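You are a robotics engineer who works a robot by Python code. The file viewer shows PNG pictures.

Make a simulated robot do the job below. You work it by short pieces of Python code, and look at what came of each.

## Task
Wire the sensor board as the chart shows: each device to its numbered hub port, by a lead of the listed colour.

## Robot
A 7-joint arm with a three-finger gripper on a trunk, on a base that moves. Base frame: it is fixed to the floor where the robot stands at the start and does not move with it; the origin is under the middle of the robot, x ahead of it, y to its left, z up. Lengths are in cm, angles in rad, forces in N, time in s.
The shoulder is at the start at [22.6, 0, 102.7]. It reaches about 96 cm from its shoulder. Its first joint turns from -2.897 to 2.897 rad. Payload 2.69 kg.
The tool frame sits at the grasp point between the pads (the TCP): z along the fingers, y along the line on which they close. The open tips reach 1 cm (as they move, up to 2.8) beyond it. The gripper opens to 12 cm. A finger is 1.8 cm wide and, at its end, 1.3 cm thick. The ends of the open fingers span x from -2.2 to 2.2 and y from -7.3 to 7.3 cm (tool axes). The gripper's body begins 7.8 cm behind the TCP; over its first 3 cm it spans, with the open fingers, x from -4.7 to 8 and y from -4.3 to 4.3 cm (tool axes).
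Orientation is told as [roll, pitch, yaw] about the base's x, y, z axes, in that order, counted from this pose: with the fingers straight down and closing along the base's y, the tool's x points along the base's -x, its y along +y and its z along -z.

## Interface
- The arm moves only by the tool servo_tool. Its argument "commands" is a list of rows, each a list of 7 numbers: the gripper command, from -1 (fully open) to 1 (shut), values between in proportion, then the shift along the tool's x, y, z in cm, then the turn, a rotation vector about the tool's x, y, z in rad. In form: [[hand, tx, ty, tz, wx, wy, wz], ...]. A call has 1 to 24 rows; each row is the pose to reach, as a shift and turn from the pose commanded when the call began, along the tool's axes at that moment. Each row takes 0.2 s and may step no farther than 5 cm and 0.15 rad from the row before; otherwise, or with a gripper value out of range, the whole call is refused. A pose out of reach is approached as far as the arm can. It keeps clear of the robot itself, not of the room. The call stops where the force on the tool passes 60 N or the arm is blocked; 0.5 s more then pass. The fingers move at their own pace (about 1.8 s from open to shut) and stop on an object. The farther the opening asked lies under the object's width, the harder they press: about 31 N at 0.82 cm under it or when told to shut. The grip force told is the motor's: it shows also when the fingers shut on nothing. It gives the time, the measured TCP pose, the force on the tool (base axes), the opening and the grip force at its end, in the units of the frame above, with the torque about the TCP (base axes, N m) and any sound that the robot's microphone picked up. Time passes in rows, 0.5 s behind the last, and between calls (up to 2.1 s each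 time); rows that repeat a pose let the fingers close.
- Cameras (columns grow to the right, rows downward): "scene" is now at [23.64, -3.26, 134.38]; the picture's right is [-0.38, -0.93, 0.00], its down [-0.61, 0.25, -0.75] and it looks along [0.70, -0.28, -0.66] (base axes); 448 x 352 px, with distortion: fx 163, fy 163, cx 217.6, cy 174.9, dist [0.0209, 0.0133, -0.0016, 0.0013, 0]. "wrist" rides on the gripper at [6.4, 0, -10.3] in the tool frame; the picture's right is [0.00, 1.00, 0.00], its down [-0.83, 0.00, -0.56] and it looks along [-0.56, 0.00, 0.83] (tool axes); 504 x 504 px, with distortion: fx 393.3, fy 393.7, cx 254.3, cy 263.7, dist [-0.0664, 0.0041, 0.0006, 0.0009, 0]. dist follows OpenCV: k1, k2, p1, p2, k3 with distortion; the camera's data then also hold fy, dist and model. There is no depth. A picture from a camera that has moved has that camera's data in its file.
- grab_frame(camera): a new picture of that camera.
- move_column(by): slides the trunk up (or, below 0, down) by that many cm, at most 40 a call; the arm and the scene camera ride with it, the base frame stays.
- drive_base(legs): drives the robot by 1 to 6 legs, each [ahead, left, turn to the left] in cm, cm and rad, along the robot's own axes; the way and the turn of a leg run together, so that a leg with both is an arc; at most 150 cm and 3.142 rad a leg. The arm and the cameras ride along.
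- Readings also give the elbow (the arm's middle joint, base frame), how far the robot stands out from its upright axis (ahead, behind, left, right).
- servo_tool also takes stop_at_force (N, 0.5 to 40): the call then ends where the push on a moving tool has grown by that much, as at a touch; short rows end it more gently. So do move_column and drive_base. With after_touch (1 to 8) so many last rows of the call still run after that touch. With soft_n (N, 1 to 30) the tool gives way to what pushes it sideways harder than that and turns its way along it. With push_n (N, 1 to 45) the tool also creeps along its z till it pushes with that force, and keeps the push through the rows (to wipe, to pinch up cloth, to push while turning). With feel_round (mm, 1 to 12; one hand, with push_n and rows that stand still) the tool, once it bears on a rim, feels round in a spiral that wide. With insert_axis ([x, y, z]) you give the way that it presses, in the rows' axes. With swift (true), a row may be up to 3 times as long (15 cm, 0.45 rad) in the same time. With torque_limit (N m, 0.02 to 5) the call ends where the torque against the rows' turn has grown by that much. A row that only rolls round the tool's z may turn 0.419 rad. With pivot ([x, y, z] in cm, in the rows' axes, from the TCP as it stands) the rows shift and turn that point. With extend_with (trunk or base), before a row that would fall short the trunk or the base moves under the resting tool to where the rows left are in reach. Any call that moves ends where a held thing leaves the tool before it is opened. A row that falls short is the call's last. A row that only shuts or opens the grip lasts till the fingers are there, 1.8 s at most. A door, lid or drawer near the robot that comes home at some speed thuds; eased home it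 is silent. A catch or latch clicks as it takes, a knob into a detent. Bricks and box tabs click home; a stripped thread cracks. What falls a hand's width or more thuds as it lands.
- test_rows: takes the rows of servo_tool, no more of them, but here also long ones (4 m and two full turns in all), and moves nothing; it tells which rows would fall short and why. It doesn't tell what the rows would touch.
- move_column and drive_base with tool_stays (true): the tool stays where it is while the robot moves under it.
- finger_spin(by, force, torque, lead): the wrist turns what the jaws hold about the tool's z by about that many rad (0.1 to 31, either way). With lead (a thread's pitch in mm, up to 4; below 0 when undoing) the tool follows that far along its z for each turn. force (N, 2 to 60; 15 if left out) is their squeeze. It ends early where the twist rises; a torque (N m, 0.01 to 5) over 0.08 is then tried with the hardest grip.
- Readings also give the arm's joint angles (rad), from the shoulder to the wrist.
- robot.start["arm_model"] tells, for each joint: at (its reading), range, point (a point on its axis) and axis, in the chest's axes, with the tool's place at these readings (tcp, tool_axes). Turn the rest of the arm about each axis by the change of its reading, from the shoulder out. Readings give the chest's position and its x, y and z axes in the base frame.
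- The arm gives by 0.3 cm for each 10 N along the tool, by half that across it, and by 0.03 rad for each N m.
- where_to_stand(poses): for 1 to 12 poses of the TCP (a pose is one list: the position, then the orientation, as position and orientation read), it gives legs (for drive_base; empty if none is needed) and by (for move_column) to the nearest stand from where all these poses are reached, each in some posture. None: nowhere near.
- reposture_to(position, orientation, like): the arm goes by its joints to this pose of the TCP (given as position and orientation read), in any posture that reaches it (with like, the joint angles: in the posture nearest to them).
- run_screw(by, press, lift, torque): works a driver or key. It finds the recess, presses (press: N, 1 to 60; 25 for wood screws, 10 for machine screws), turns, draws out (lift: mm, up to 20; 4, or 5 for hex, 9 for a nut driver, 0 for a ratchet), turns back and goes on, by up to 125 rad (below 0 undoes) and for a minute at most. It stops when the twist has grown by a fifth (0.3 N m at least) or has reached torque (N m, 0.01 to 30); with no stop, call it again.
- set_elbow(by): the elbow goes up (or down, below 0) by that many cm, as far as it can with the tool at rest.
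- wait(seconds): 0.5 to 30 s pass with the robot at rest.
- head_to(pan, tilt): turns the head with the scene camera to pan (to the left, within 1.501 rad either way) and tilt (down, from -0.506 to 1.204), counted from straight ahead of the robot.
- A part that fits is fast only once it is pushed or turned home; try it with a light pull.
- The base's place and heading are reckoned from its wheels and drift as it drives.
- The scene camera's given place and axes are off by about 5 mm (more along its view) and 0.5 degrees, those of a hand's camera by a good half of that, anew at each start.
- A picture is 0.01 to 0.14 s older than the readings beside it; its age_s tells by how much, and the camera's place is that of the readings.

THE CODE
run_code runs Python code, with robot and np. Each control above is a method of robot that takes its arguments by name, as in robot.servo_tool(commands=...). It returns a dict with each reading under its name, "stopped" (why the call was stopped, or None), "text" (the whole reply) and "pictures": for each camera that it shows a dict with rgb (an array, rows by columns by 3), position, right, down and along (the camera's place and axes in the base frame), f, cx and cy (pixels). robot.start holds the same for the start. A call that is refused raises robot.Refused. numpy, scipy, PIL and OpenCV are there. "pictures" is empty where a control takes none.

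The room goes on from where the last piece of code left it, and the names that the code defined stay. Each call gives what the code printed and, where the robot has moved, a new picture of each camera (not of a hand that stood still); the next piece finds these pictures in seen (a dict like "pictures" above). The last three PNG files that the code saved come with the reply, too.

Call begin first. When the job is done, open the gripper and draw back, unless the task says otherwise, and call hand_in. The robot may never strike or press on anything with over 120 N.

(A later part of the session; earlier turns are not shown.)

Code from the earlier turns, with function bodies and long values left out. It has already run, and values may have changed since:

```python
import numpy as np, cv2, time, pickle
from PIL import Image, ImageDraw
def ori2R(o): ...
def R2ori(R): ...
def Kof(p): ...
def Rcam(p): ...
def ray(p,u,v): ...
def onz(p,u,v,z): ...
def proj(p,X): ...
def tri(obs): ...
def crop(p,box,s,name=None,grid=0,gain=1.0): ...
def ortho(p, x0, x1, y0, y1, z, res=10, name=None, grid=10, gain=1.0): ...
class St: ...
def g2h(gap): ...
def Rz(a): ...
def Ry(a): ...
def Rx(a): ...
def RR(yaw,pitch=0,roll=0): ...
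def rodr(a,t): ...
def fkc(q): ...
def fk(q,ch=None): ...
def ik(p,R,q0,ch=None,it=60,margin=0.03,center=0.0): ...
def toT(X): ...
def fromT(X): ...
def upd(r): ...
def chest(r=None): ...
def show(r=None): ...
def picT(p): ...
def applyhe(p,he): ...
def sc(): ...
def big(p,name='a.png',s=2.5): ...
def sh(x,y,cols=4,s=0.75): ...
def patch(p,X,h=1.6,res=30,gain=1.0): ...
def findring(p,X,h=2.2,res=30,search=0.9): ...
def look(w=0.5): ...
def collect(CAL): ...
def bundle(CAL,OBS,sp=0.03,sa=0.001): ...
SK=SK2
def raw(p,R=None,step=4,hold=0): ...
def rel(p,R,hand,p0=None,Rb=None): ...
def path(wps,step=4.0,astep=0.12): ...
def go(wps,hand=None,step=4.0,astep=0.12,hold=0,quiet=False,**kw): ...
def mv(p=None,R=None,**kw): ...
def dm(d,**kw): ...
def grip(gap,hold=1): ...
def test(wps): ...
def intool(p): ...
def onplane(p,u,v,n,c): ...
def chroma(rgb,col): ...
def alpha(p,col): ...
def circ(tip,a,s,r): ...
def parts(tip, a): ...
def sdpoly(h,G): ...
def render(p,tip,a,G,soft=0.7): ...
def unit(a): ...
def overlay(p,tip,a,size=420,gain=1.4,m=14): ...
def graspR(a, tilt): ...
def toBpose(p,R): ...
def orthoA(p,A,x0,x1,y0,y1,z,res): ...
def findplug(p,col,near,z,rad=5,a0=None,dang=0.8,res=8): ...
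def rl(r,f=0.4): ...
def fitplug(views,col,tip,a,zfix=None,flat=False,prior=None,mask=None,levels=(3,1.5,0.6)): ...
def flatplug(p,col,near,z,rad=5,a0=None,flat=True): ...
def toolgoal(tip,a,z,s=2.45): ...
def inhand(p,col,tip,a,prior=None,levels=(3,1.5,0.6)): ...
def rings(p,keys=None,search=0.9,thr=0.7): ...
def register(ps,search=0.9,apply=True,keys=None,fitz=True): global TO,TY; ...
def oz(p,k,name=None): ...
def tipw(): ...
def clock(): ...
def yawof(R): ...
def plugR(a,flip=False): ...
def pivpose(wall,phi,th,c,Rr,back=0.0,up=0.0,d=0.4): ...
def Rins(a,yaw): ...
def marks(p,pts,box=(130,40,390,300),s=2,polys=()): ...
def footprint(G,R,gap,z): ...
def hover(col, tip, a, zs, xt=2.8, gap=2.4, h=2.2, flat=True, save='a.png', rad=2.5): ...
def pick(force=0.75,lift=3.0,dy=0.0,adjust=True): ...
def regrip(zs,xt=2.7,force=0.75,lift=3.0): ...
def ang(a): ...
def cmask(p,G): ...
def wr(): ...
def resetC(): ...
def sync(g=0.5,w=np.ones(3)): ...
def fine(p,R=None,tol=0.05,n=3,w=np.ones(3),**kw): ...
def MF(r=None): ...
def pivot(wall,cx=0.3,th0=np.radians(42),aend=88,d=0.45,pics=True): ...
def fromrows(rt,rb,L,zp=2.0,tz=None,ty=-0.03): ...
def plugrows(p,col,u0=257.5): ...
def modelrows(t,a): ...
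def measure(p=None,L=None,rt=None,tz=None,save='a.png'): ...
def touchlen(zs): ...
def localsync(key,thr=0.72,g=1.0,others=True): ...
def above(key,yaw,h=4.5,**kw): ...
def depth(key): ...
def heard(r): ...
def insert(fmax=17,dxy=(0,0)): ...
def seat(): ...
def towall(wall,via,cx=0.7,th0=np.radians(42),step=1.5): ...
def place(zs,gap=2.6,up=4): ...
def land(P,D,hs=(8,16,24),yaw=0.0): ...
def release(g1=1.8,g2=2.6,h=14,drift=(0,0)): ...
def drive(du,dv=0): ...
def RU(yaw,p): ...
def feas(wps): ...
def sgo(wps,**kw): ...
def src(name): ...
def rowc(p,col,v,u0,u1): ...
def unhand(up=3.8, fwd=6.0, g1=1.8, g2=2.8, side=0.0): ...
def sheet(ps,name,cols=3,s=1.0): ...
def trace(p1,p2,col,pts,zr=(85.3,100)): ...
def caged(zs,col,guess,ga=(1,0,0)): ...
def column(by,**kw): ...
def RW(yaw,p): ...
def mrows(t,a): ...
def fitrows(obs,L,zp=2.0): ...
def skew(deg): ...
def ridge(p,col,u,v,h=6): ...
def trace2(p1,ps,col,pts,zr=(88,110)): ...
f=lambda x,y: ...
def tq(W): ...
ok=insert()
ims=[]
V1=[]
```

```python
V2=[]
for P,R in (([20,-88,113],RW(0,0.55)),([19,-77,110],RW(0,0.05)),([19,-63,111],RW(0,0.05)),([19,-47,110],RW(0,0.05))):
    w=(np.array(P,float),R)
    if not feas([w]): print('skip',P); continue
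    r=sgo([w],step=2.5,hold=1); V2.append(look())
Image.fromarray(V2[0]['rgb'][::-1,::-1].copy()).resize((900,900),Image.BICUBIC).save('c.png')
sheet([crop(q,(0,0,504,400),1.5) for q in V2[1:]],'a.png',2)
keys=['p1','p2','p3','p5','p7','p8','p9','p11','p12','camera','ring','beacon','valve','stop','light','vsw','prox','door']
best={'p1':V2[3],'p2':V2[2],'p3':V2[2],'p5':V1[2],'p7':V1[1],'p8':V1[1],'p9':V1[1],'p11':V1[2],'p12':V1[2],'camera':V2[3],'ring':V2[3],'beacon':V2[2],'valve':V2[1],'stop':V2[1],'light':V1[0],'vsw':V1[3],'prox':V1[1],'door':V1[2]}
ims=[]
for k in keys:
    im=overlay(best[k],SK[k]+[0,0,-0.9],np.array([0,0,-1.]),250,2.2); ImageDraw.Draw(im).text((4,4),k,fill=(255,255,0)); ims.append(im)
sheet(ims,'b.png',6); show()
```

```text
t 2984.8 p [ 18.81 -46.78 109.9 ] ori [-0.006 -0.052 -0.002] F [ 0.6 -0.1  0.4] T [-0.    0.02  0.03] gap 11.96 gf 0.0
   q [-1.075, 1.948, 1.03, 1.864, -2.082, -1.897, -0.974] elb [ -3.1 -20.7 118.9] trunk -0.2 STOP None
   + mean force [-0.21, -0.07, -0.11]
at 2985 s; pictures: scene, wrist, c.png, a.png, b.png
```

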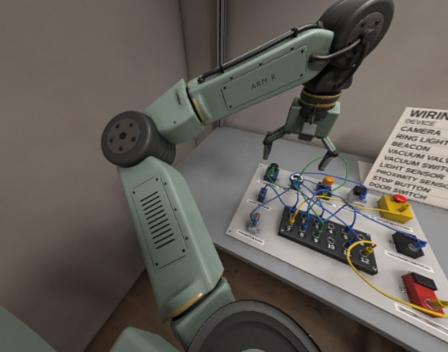

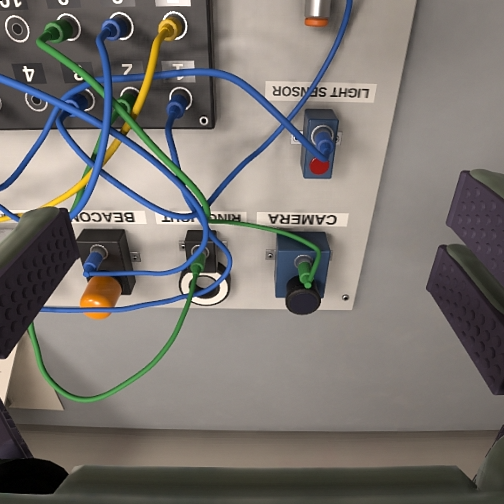

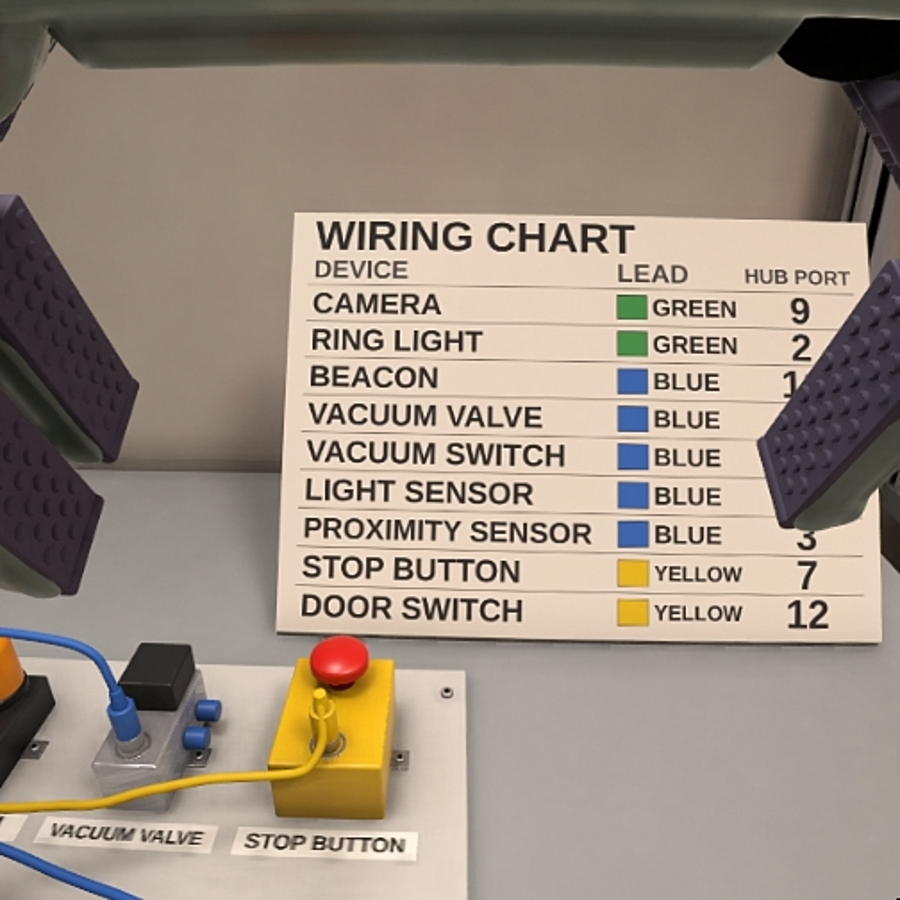

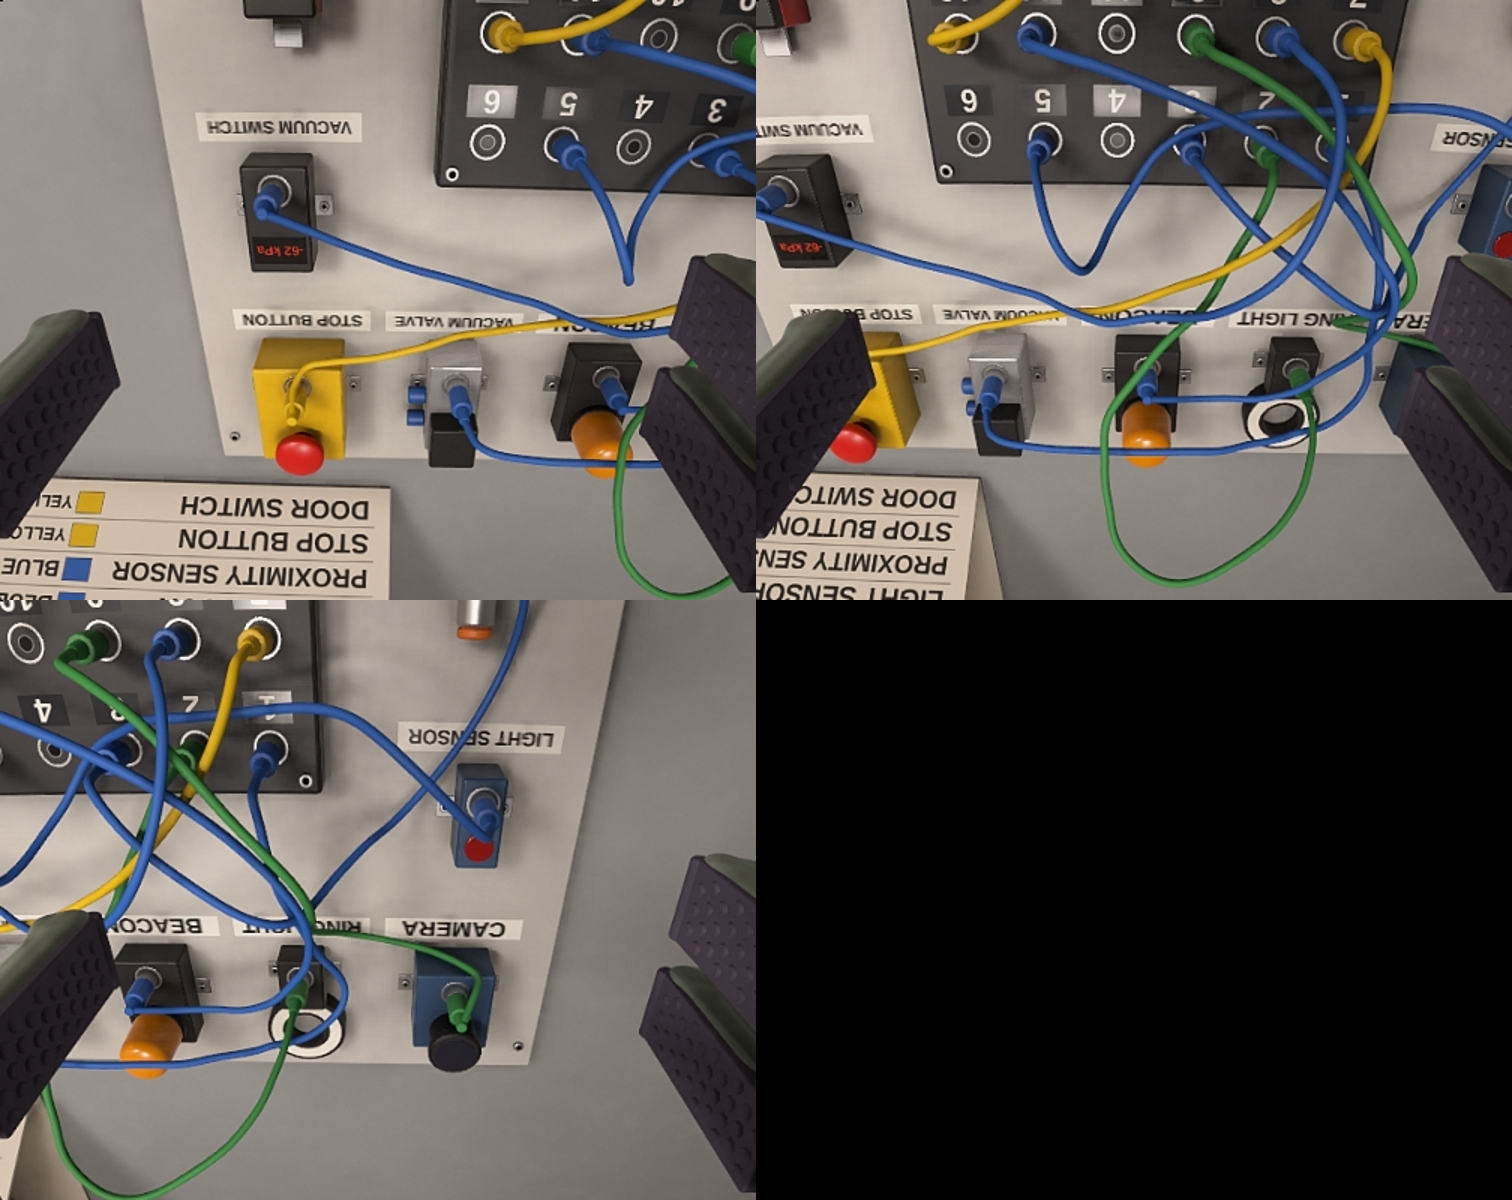

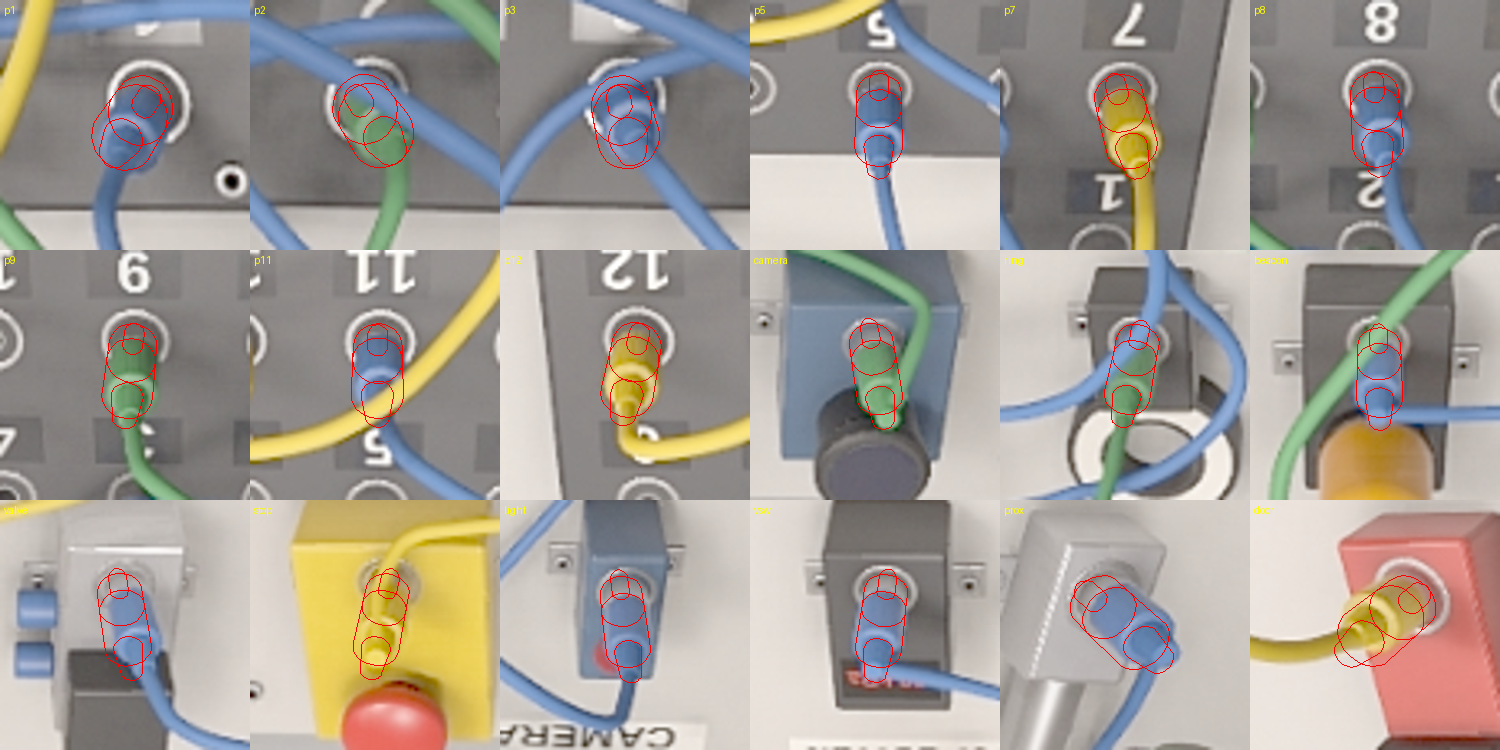

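```python
V3=[]
for P,R in (([22,-40,112],RW(0,0.3)),([12,-30,104],RW(-70,0.0)),([30,-26,104],RR(np.radians(-90),-0.25)),([8,-34,108],RW(-20,0.3)),([6,-54,107],RW(0,0.35)),([7,-68,108],RW(0,0.35)),([10,-82,109],RW(0,0.35)),([20,-95,113],RW(0,0.55))):
    w=(np.array(P,float),R)
    if not feas([w]): print('skip',P); continue
    r=sgo([w],step=2.0,hold=1); V3.append(look())
Image.fromarray(V3[-1]['rgb'][::-1,::-1].copy()).resize((800,800),Image.BICUBIC).save('c.png')
ALL=V1+V2+V3
def views(k):
    out=[]
    for q in ALL:
        d=SK[k]-np.array(q['position']); uv=proj(q,SK[k]+[0,0,1.5])[0]
        if d@np.array(q['along'])<=0 or not(85<uv[0]<420 and 25<uv[1]<440): continue
        n=np.linalg.norm(d); out.append((np.hypot(d[0],d[1])/n/n,np.degrees(np.arctan2(np.hypot(d[0],d[1]),-d[2])),q))
    return sorted(out,key=lambda x:-x[0])
for part,name in ((keys[:9],'a.png'),(keys[9:],'b.png')):
    ims=[]
    for k in part:
        for sc_,an,q in views(k)[:2]:
            im=overlay(q,SK[k]+[0,0,-0.9],np.array([0,0,-1.]),250,2.6); ImageDraw.Draw(im).text((4,4),'%s %d'%(k,an),fill=(255,255,0)); ims.append(im)
    sheet(ims,name,6)
show()
```

```text
t 3008.0 p [ 19.79 -94.85 113.19] ori [-0.008 -0.553  0.006] F [ 0.8 -0.1 -0.7] T [-0.03  0.03 -0.03] gap 11.96 gf 0.1
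   q [0.293, 2.08, 1.415, 1.279, -1.457, -1.85, -1.51] elb [  7.9 -60.4 121.8] trunk -0.2 STOP None
   + mean force [-0.03, 0.38, -0.17]
at 3008 s; pictures: scene, wrist, c.png, a.png, b.png
```

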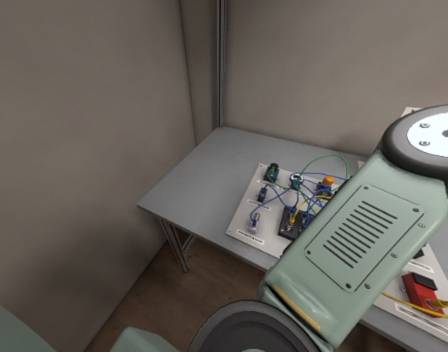

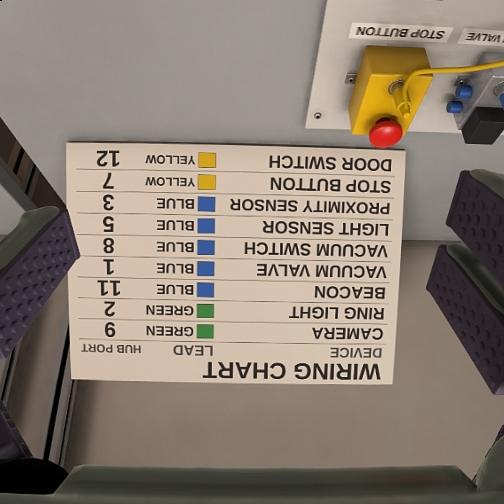

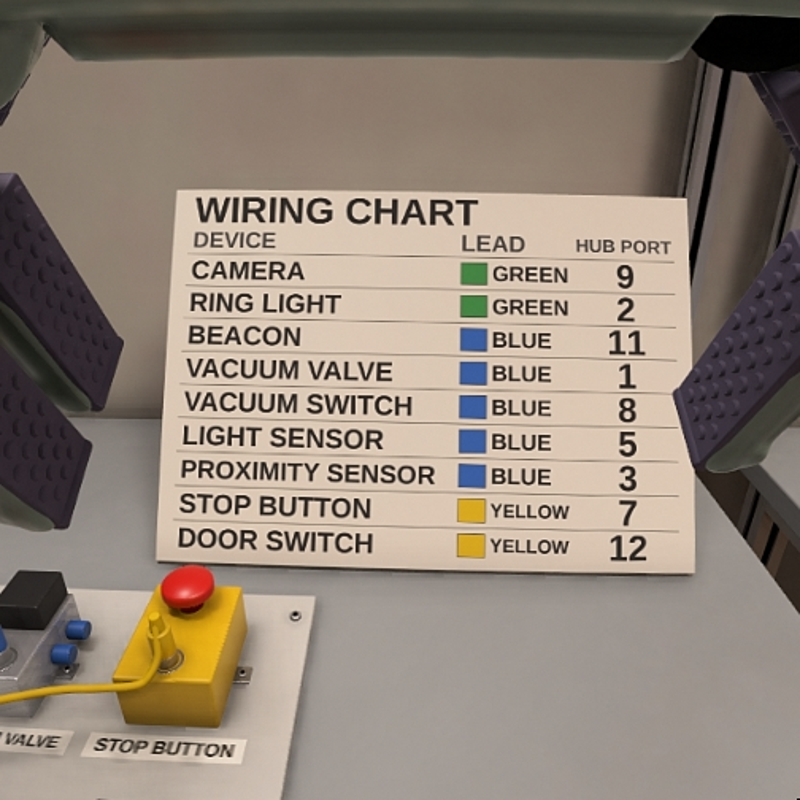

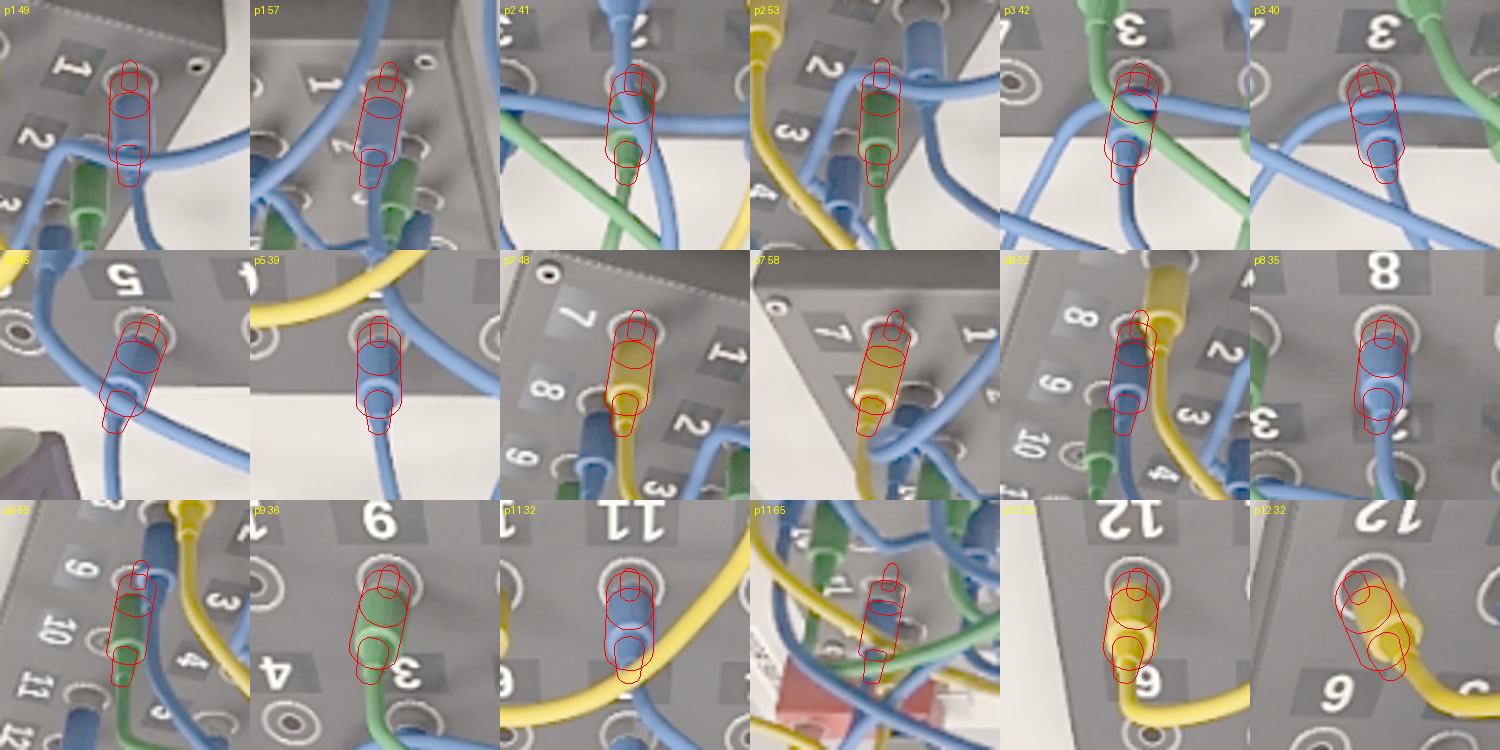

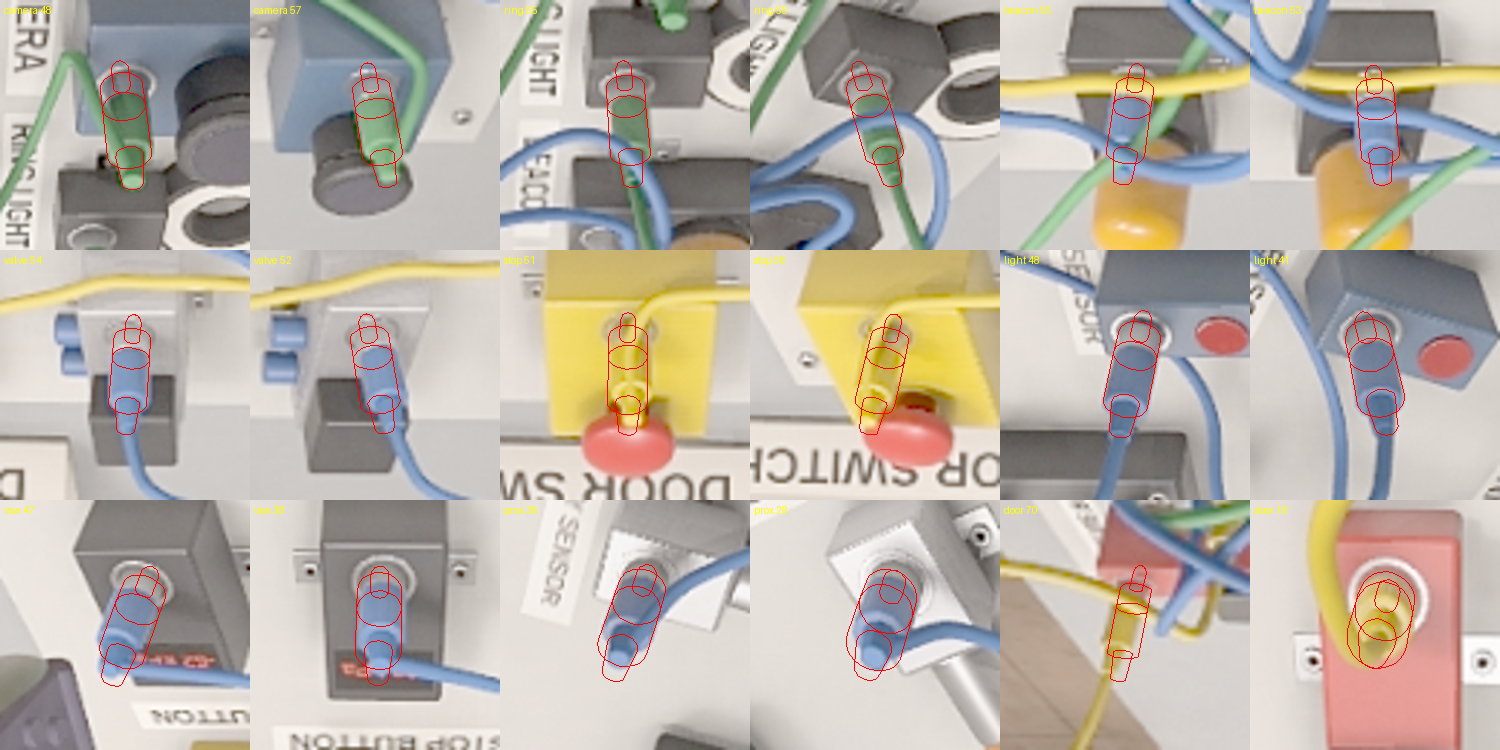

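```python
r=sgo([(np.array([14,-70,120]),RW(0,0.5)),(np.array([12,-40,122]),RW(0,0.55)),(np.array([4,-12,120]),RW(0,0.5))],step=3,hold=2,hand=-1); print(r['ok'])
r=upd(robot.wait(seconds=3)); print(heard(r))
s1=sc(); crop(s1,(215,135,448,335),4.6,'a.png'); show()
```

```text
True

t 3017.9 p [  4.01 -11.52 119.92] ori [-0.004 -0.503  0.003] F [ 0.4 -1.4 -0.6] T [-0.03 -0.03  0.02] gap 11.96 gf 0.1
   q [-1.988, 1.822, 0.77, 1.669, -2.033, -1.799, 0.037] elb [-33.  -16.2 115.3] trunk -0.2 STOP None
   + mean force [-0.07, 0.03, -0.1]
at 3018 s; pictures: scene, wrist, a.png
```

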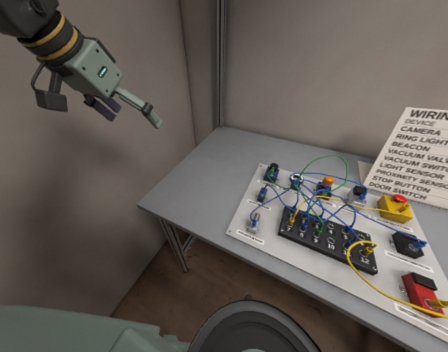

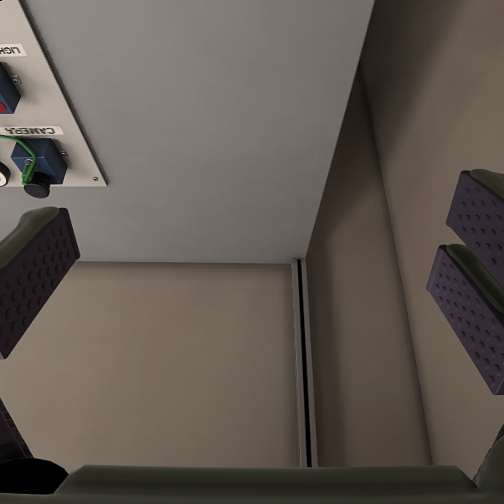

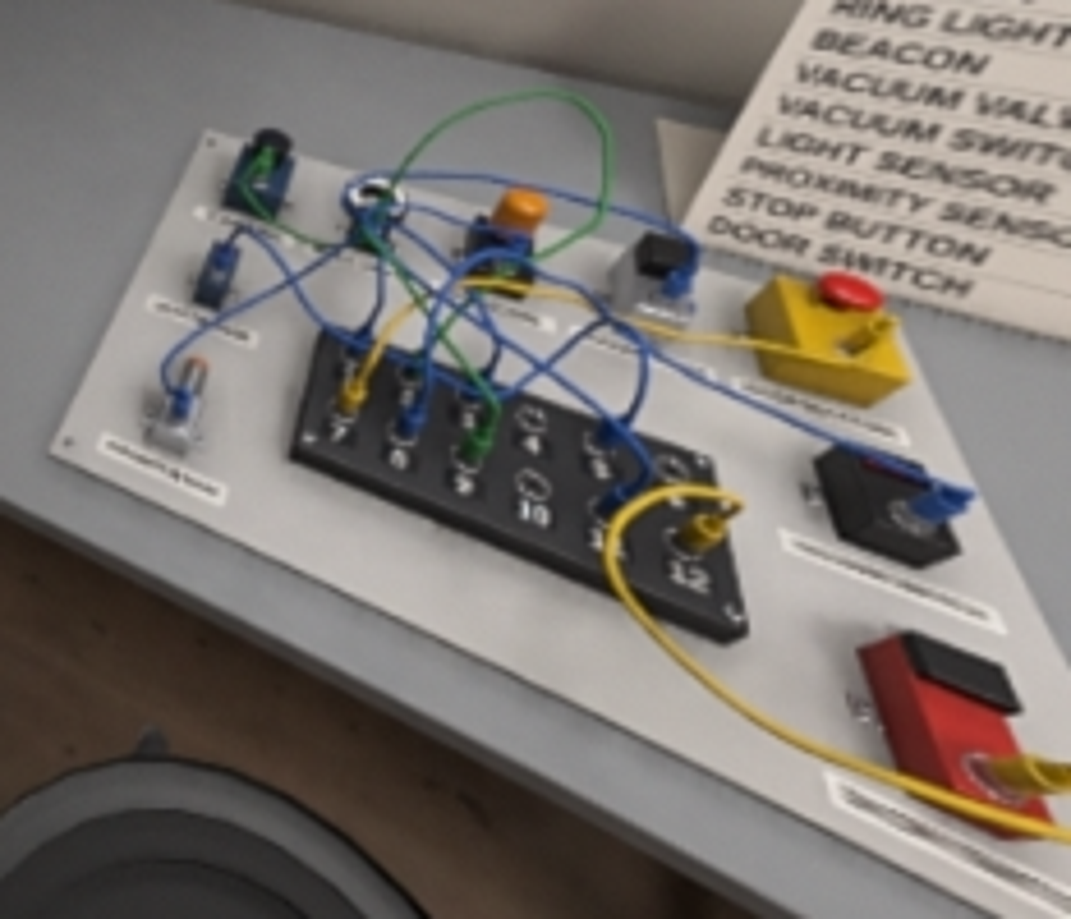

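Request:
hand_in()

```text
Handed in.
```

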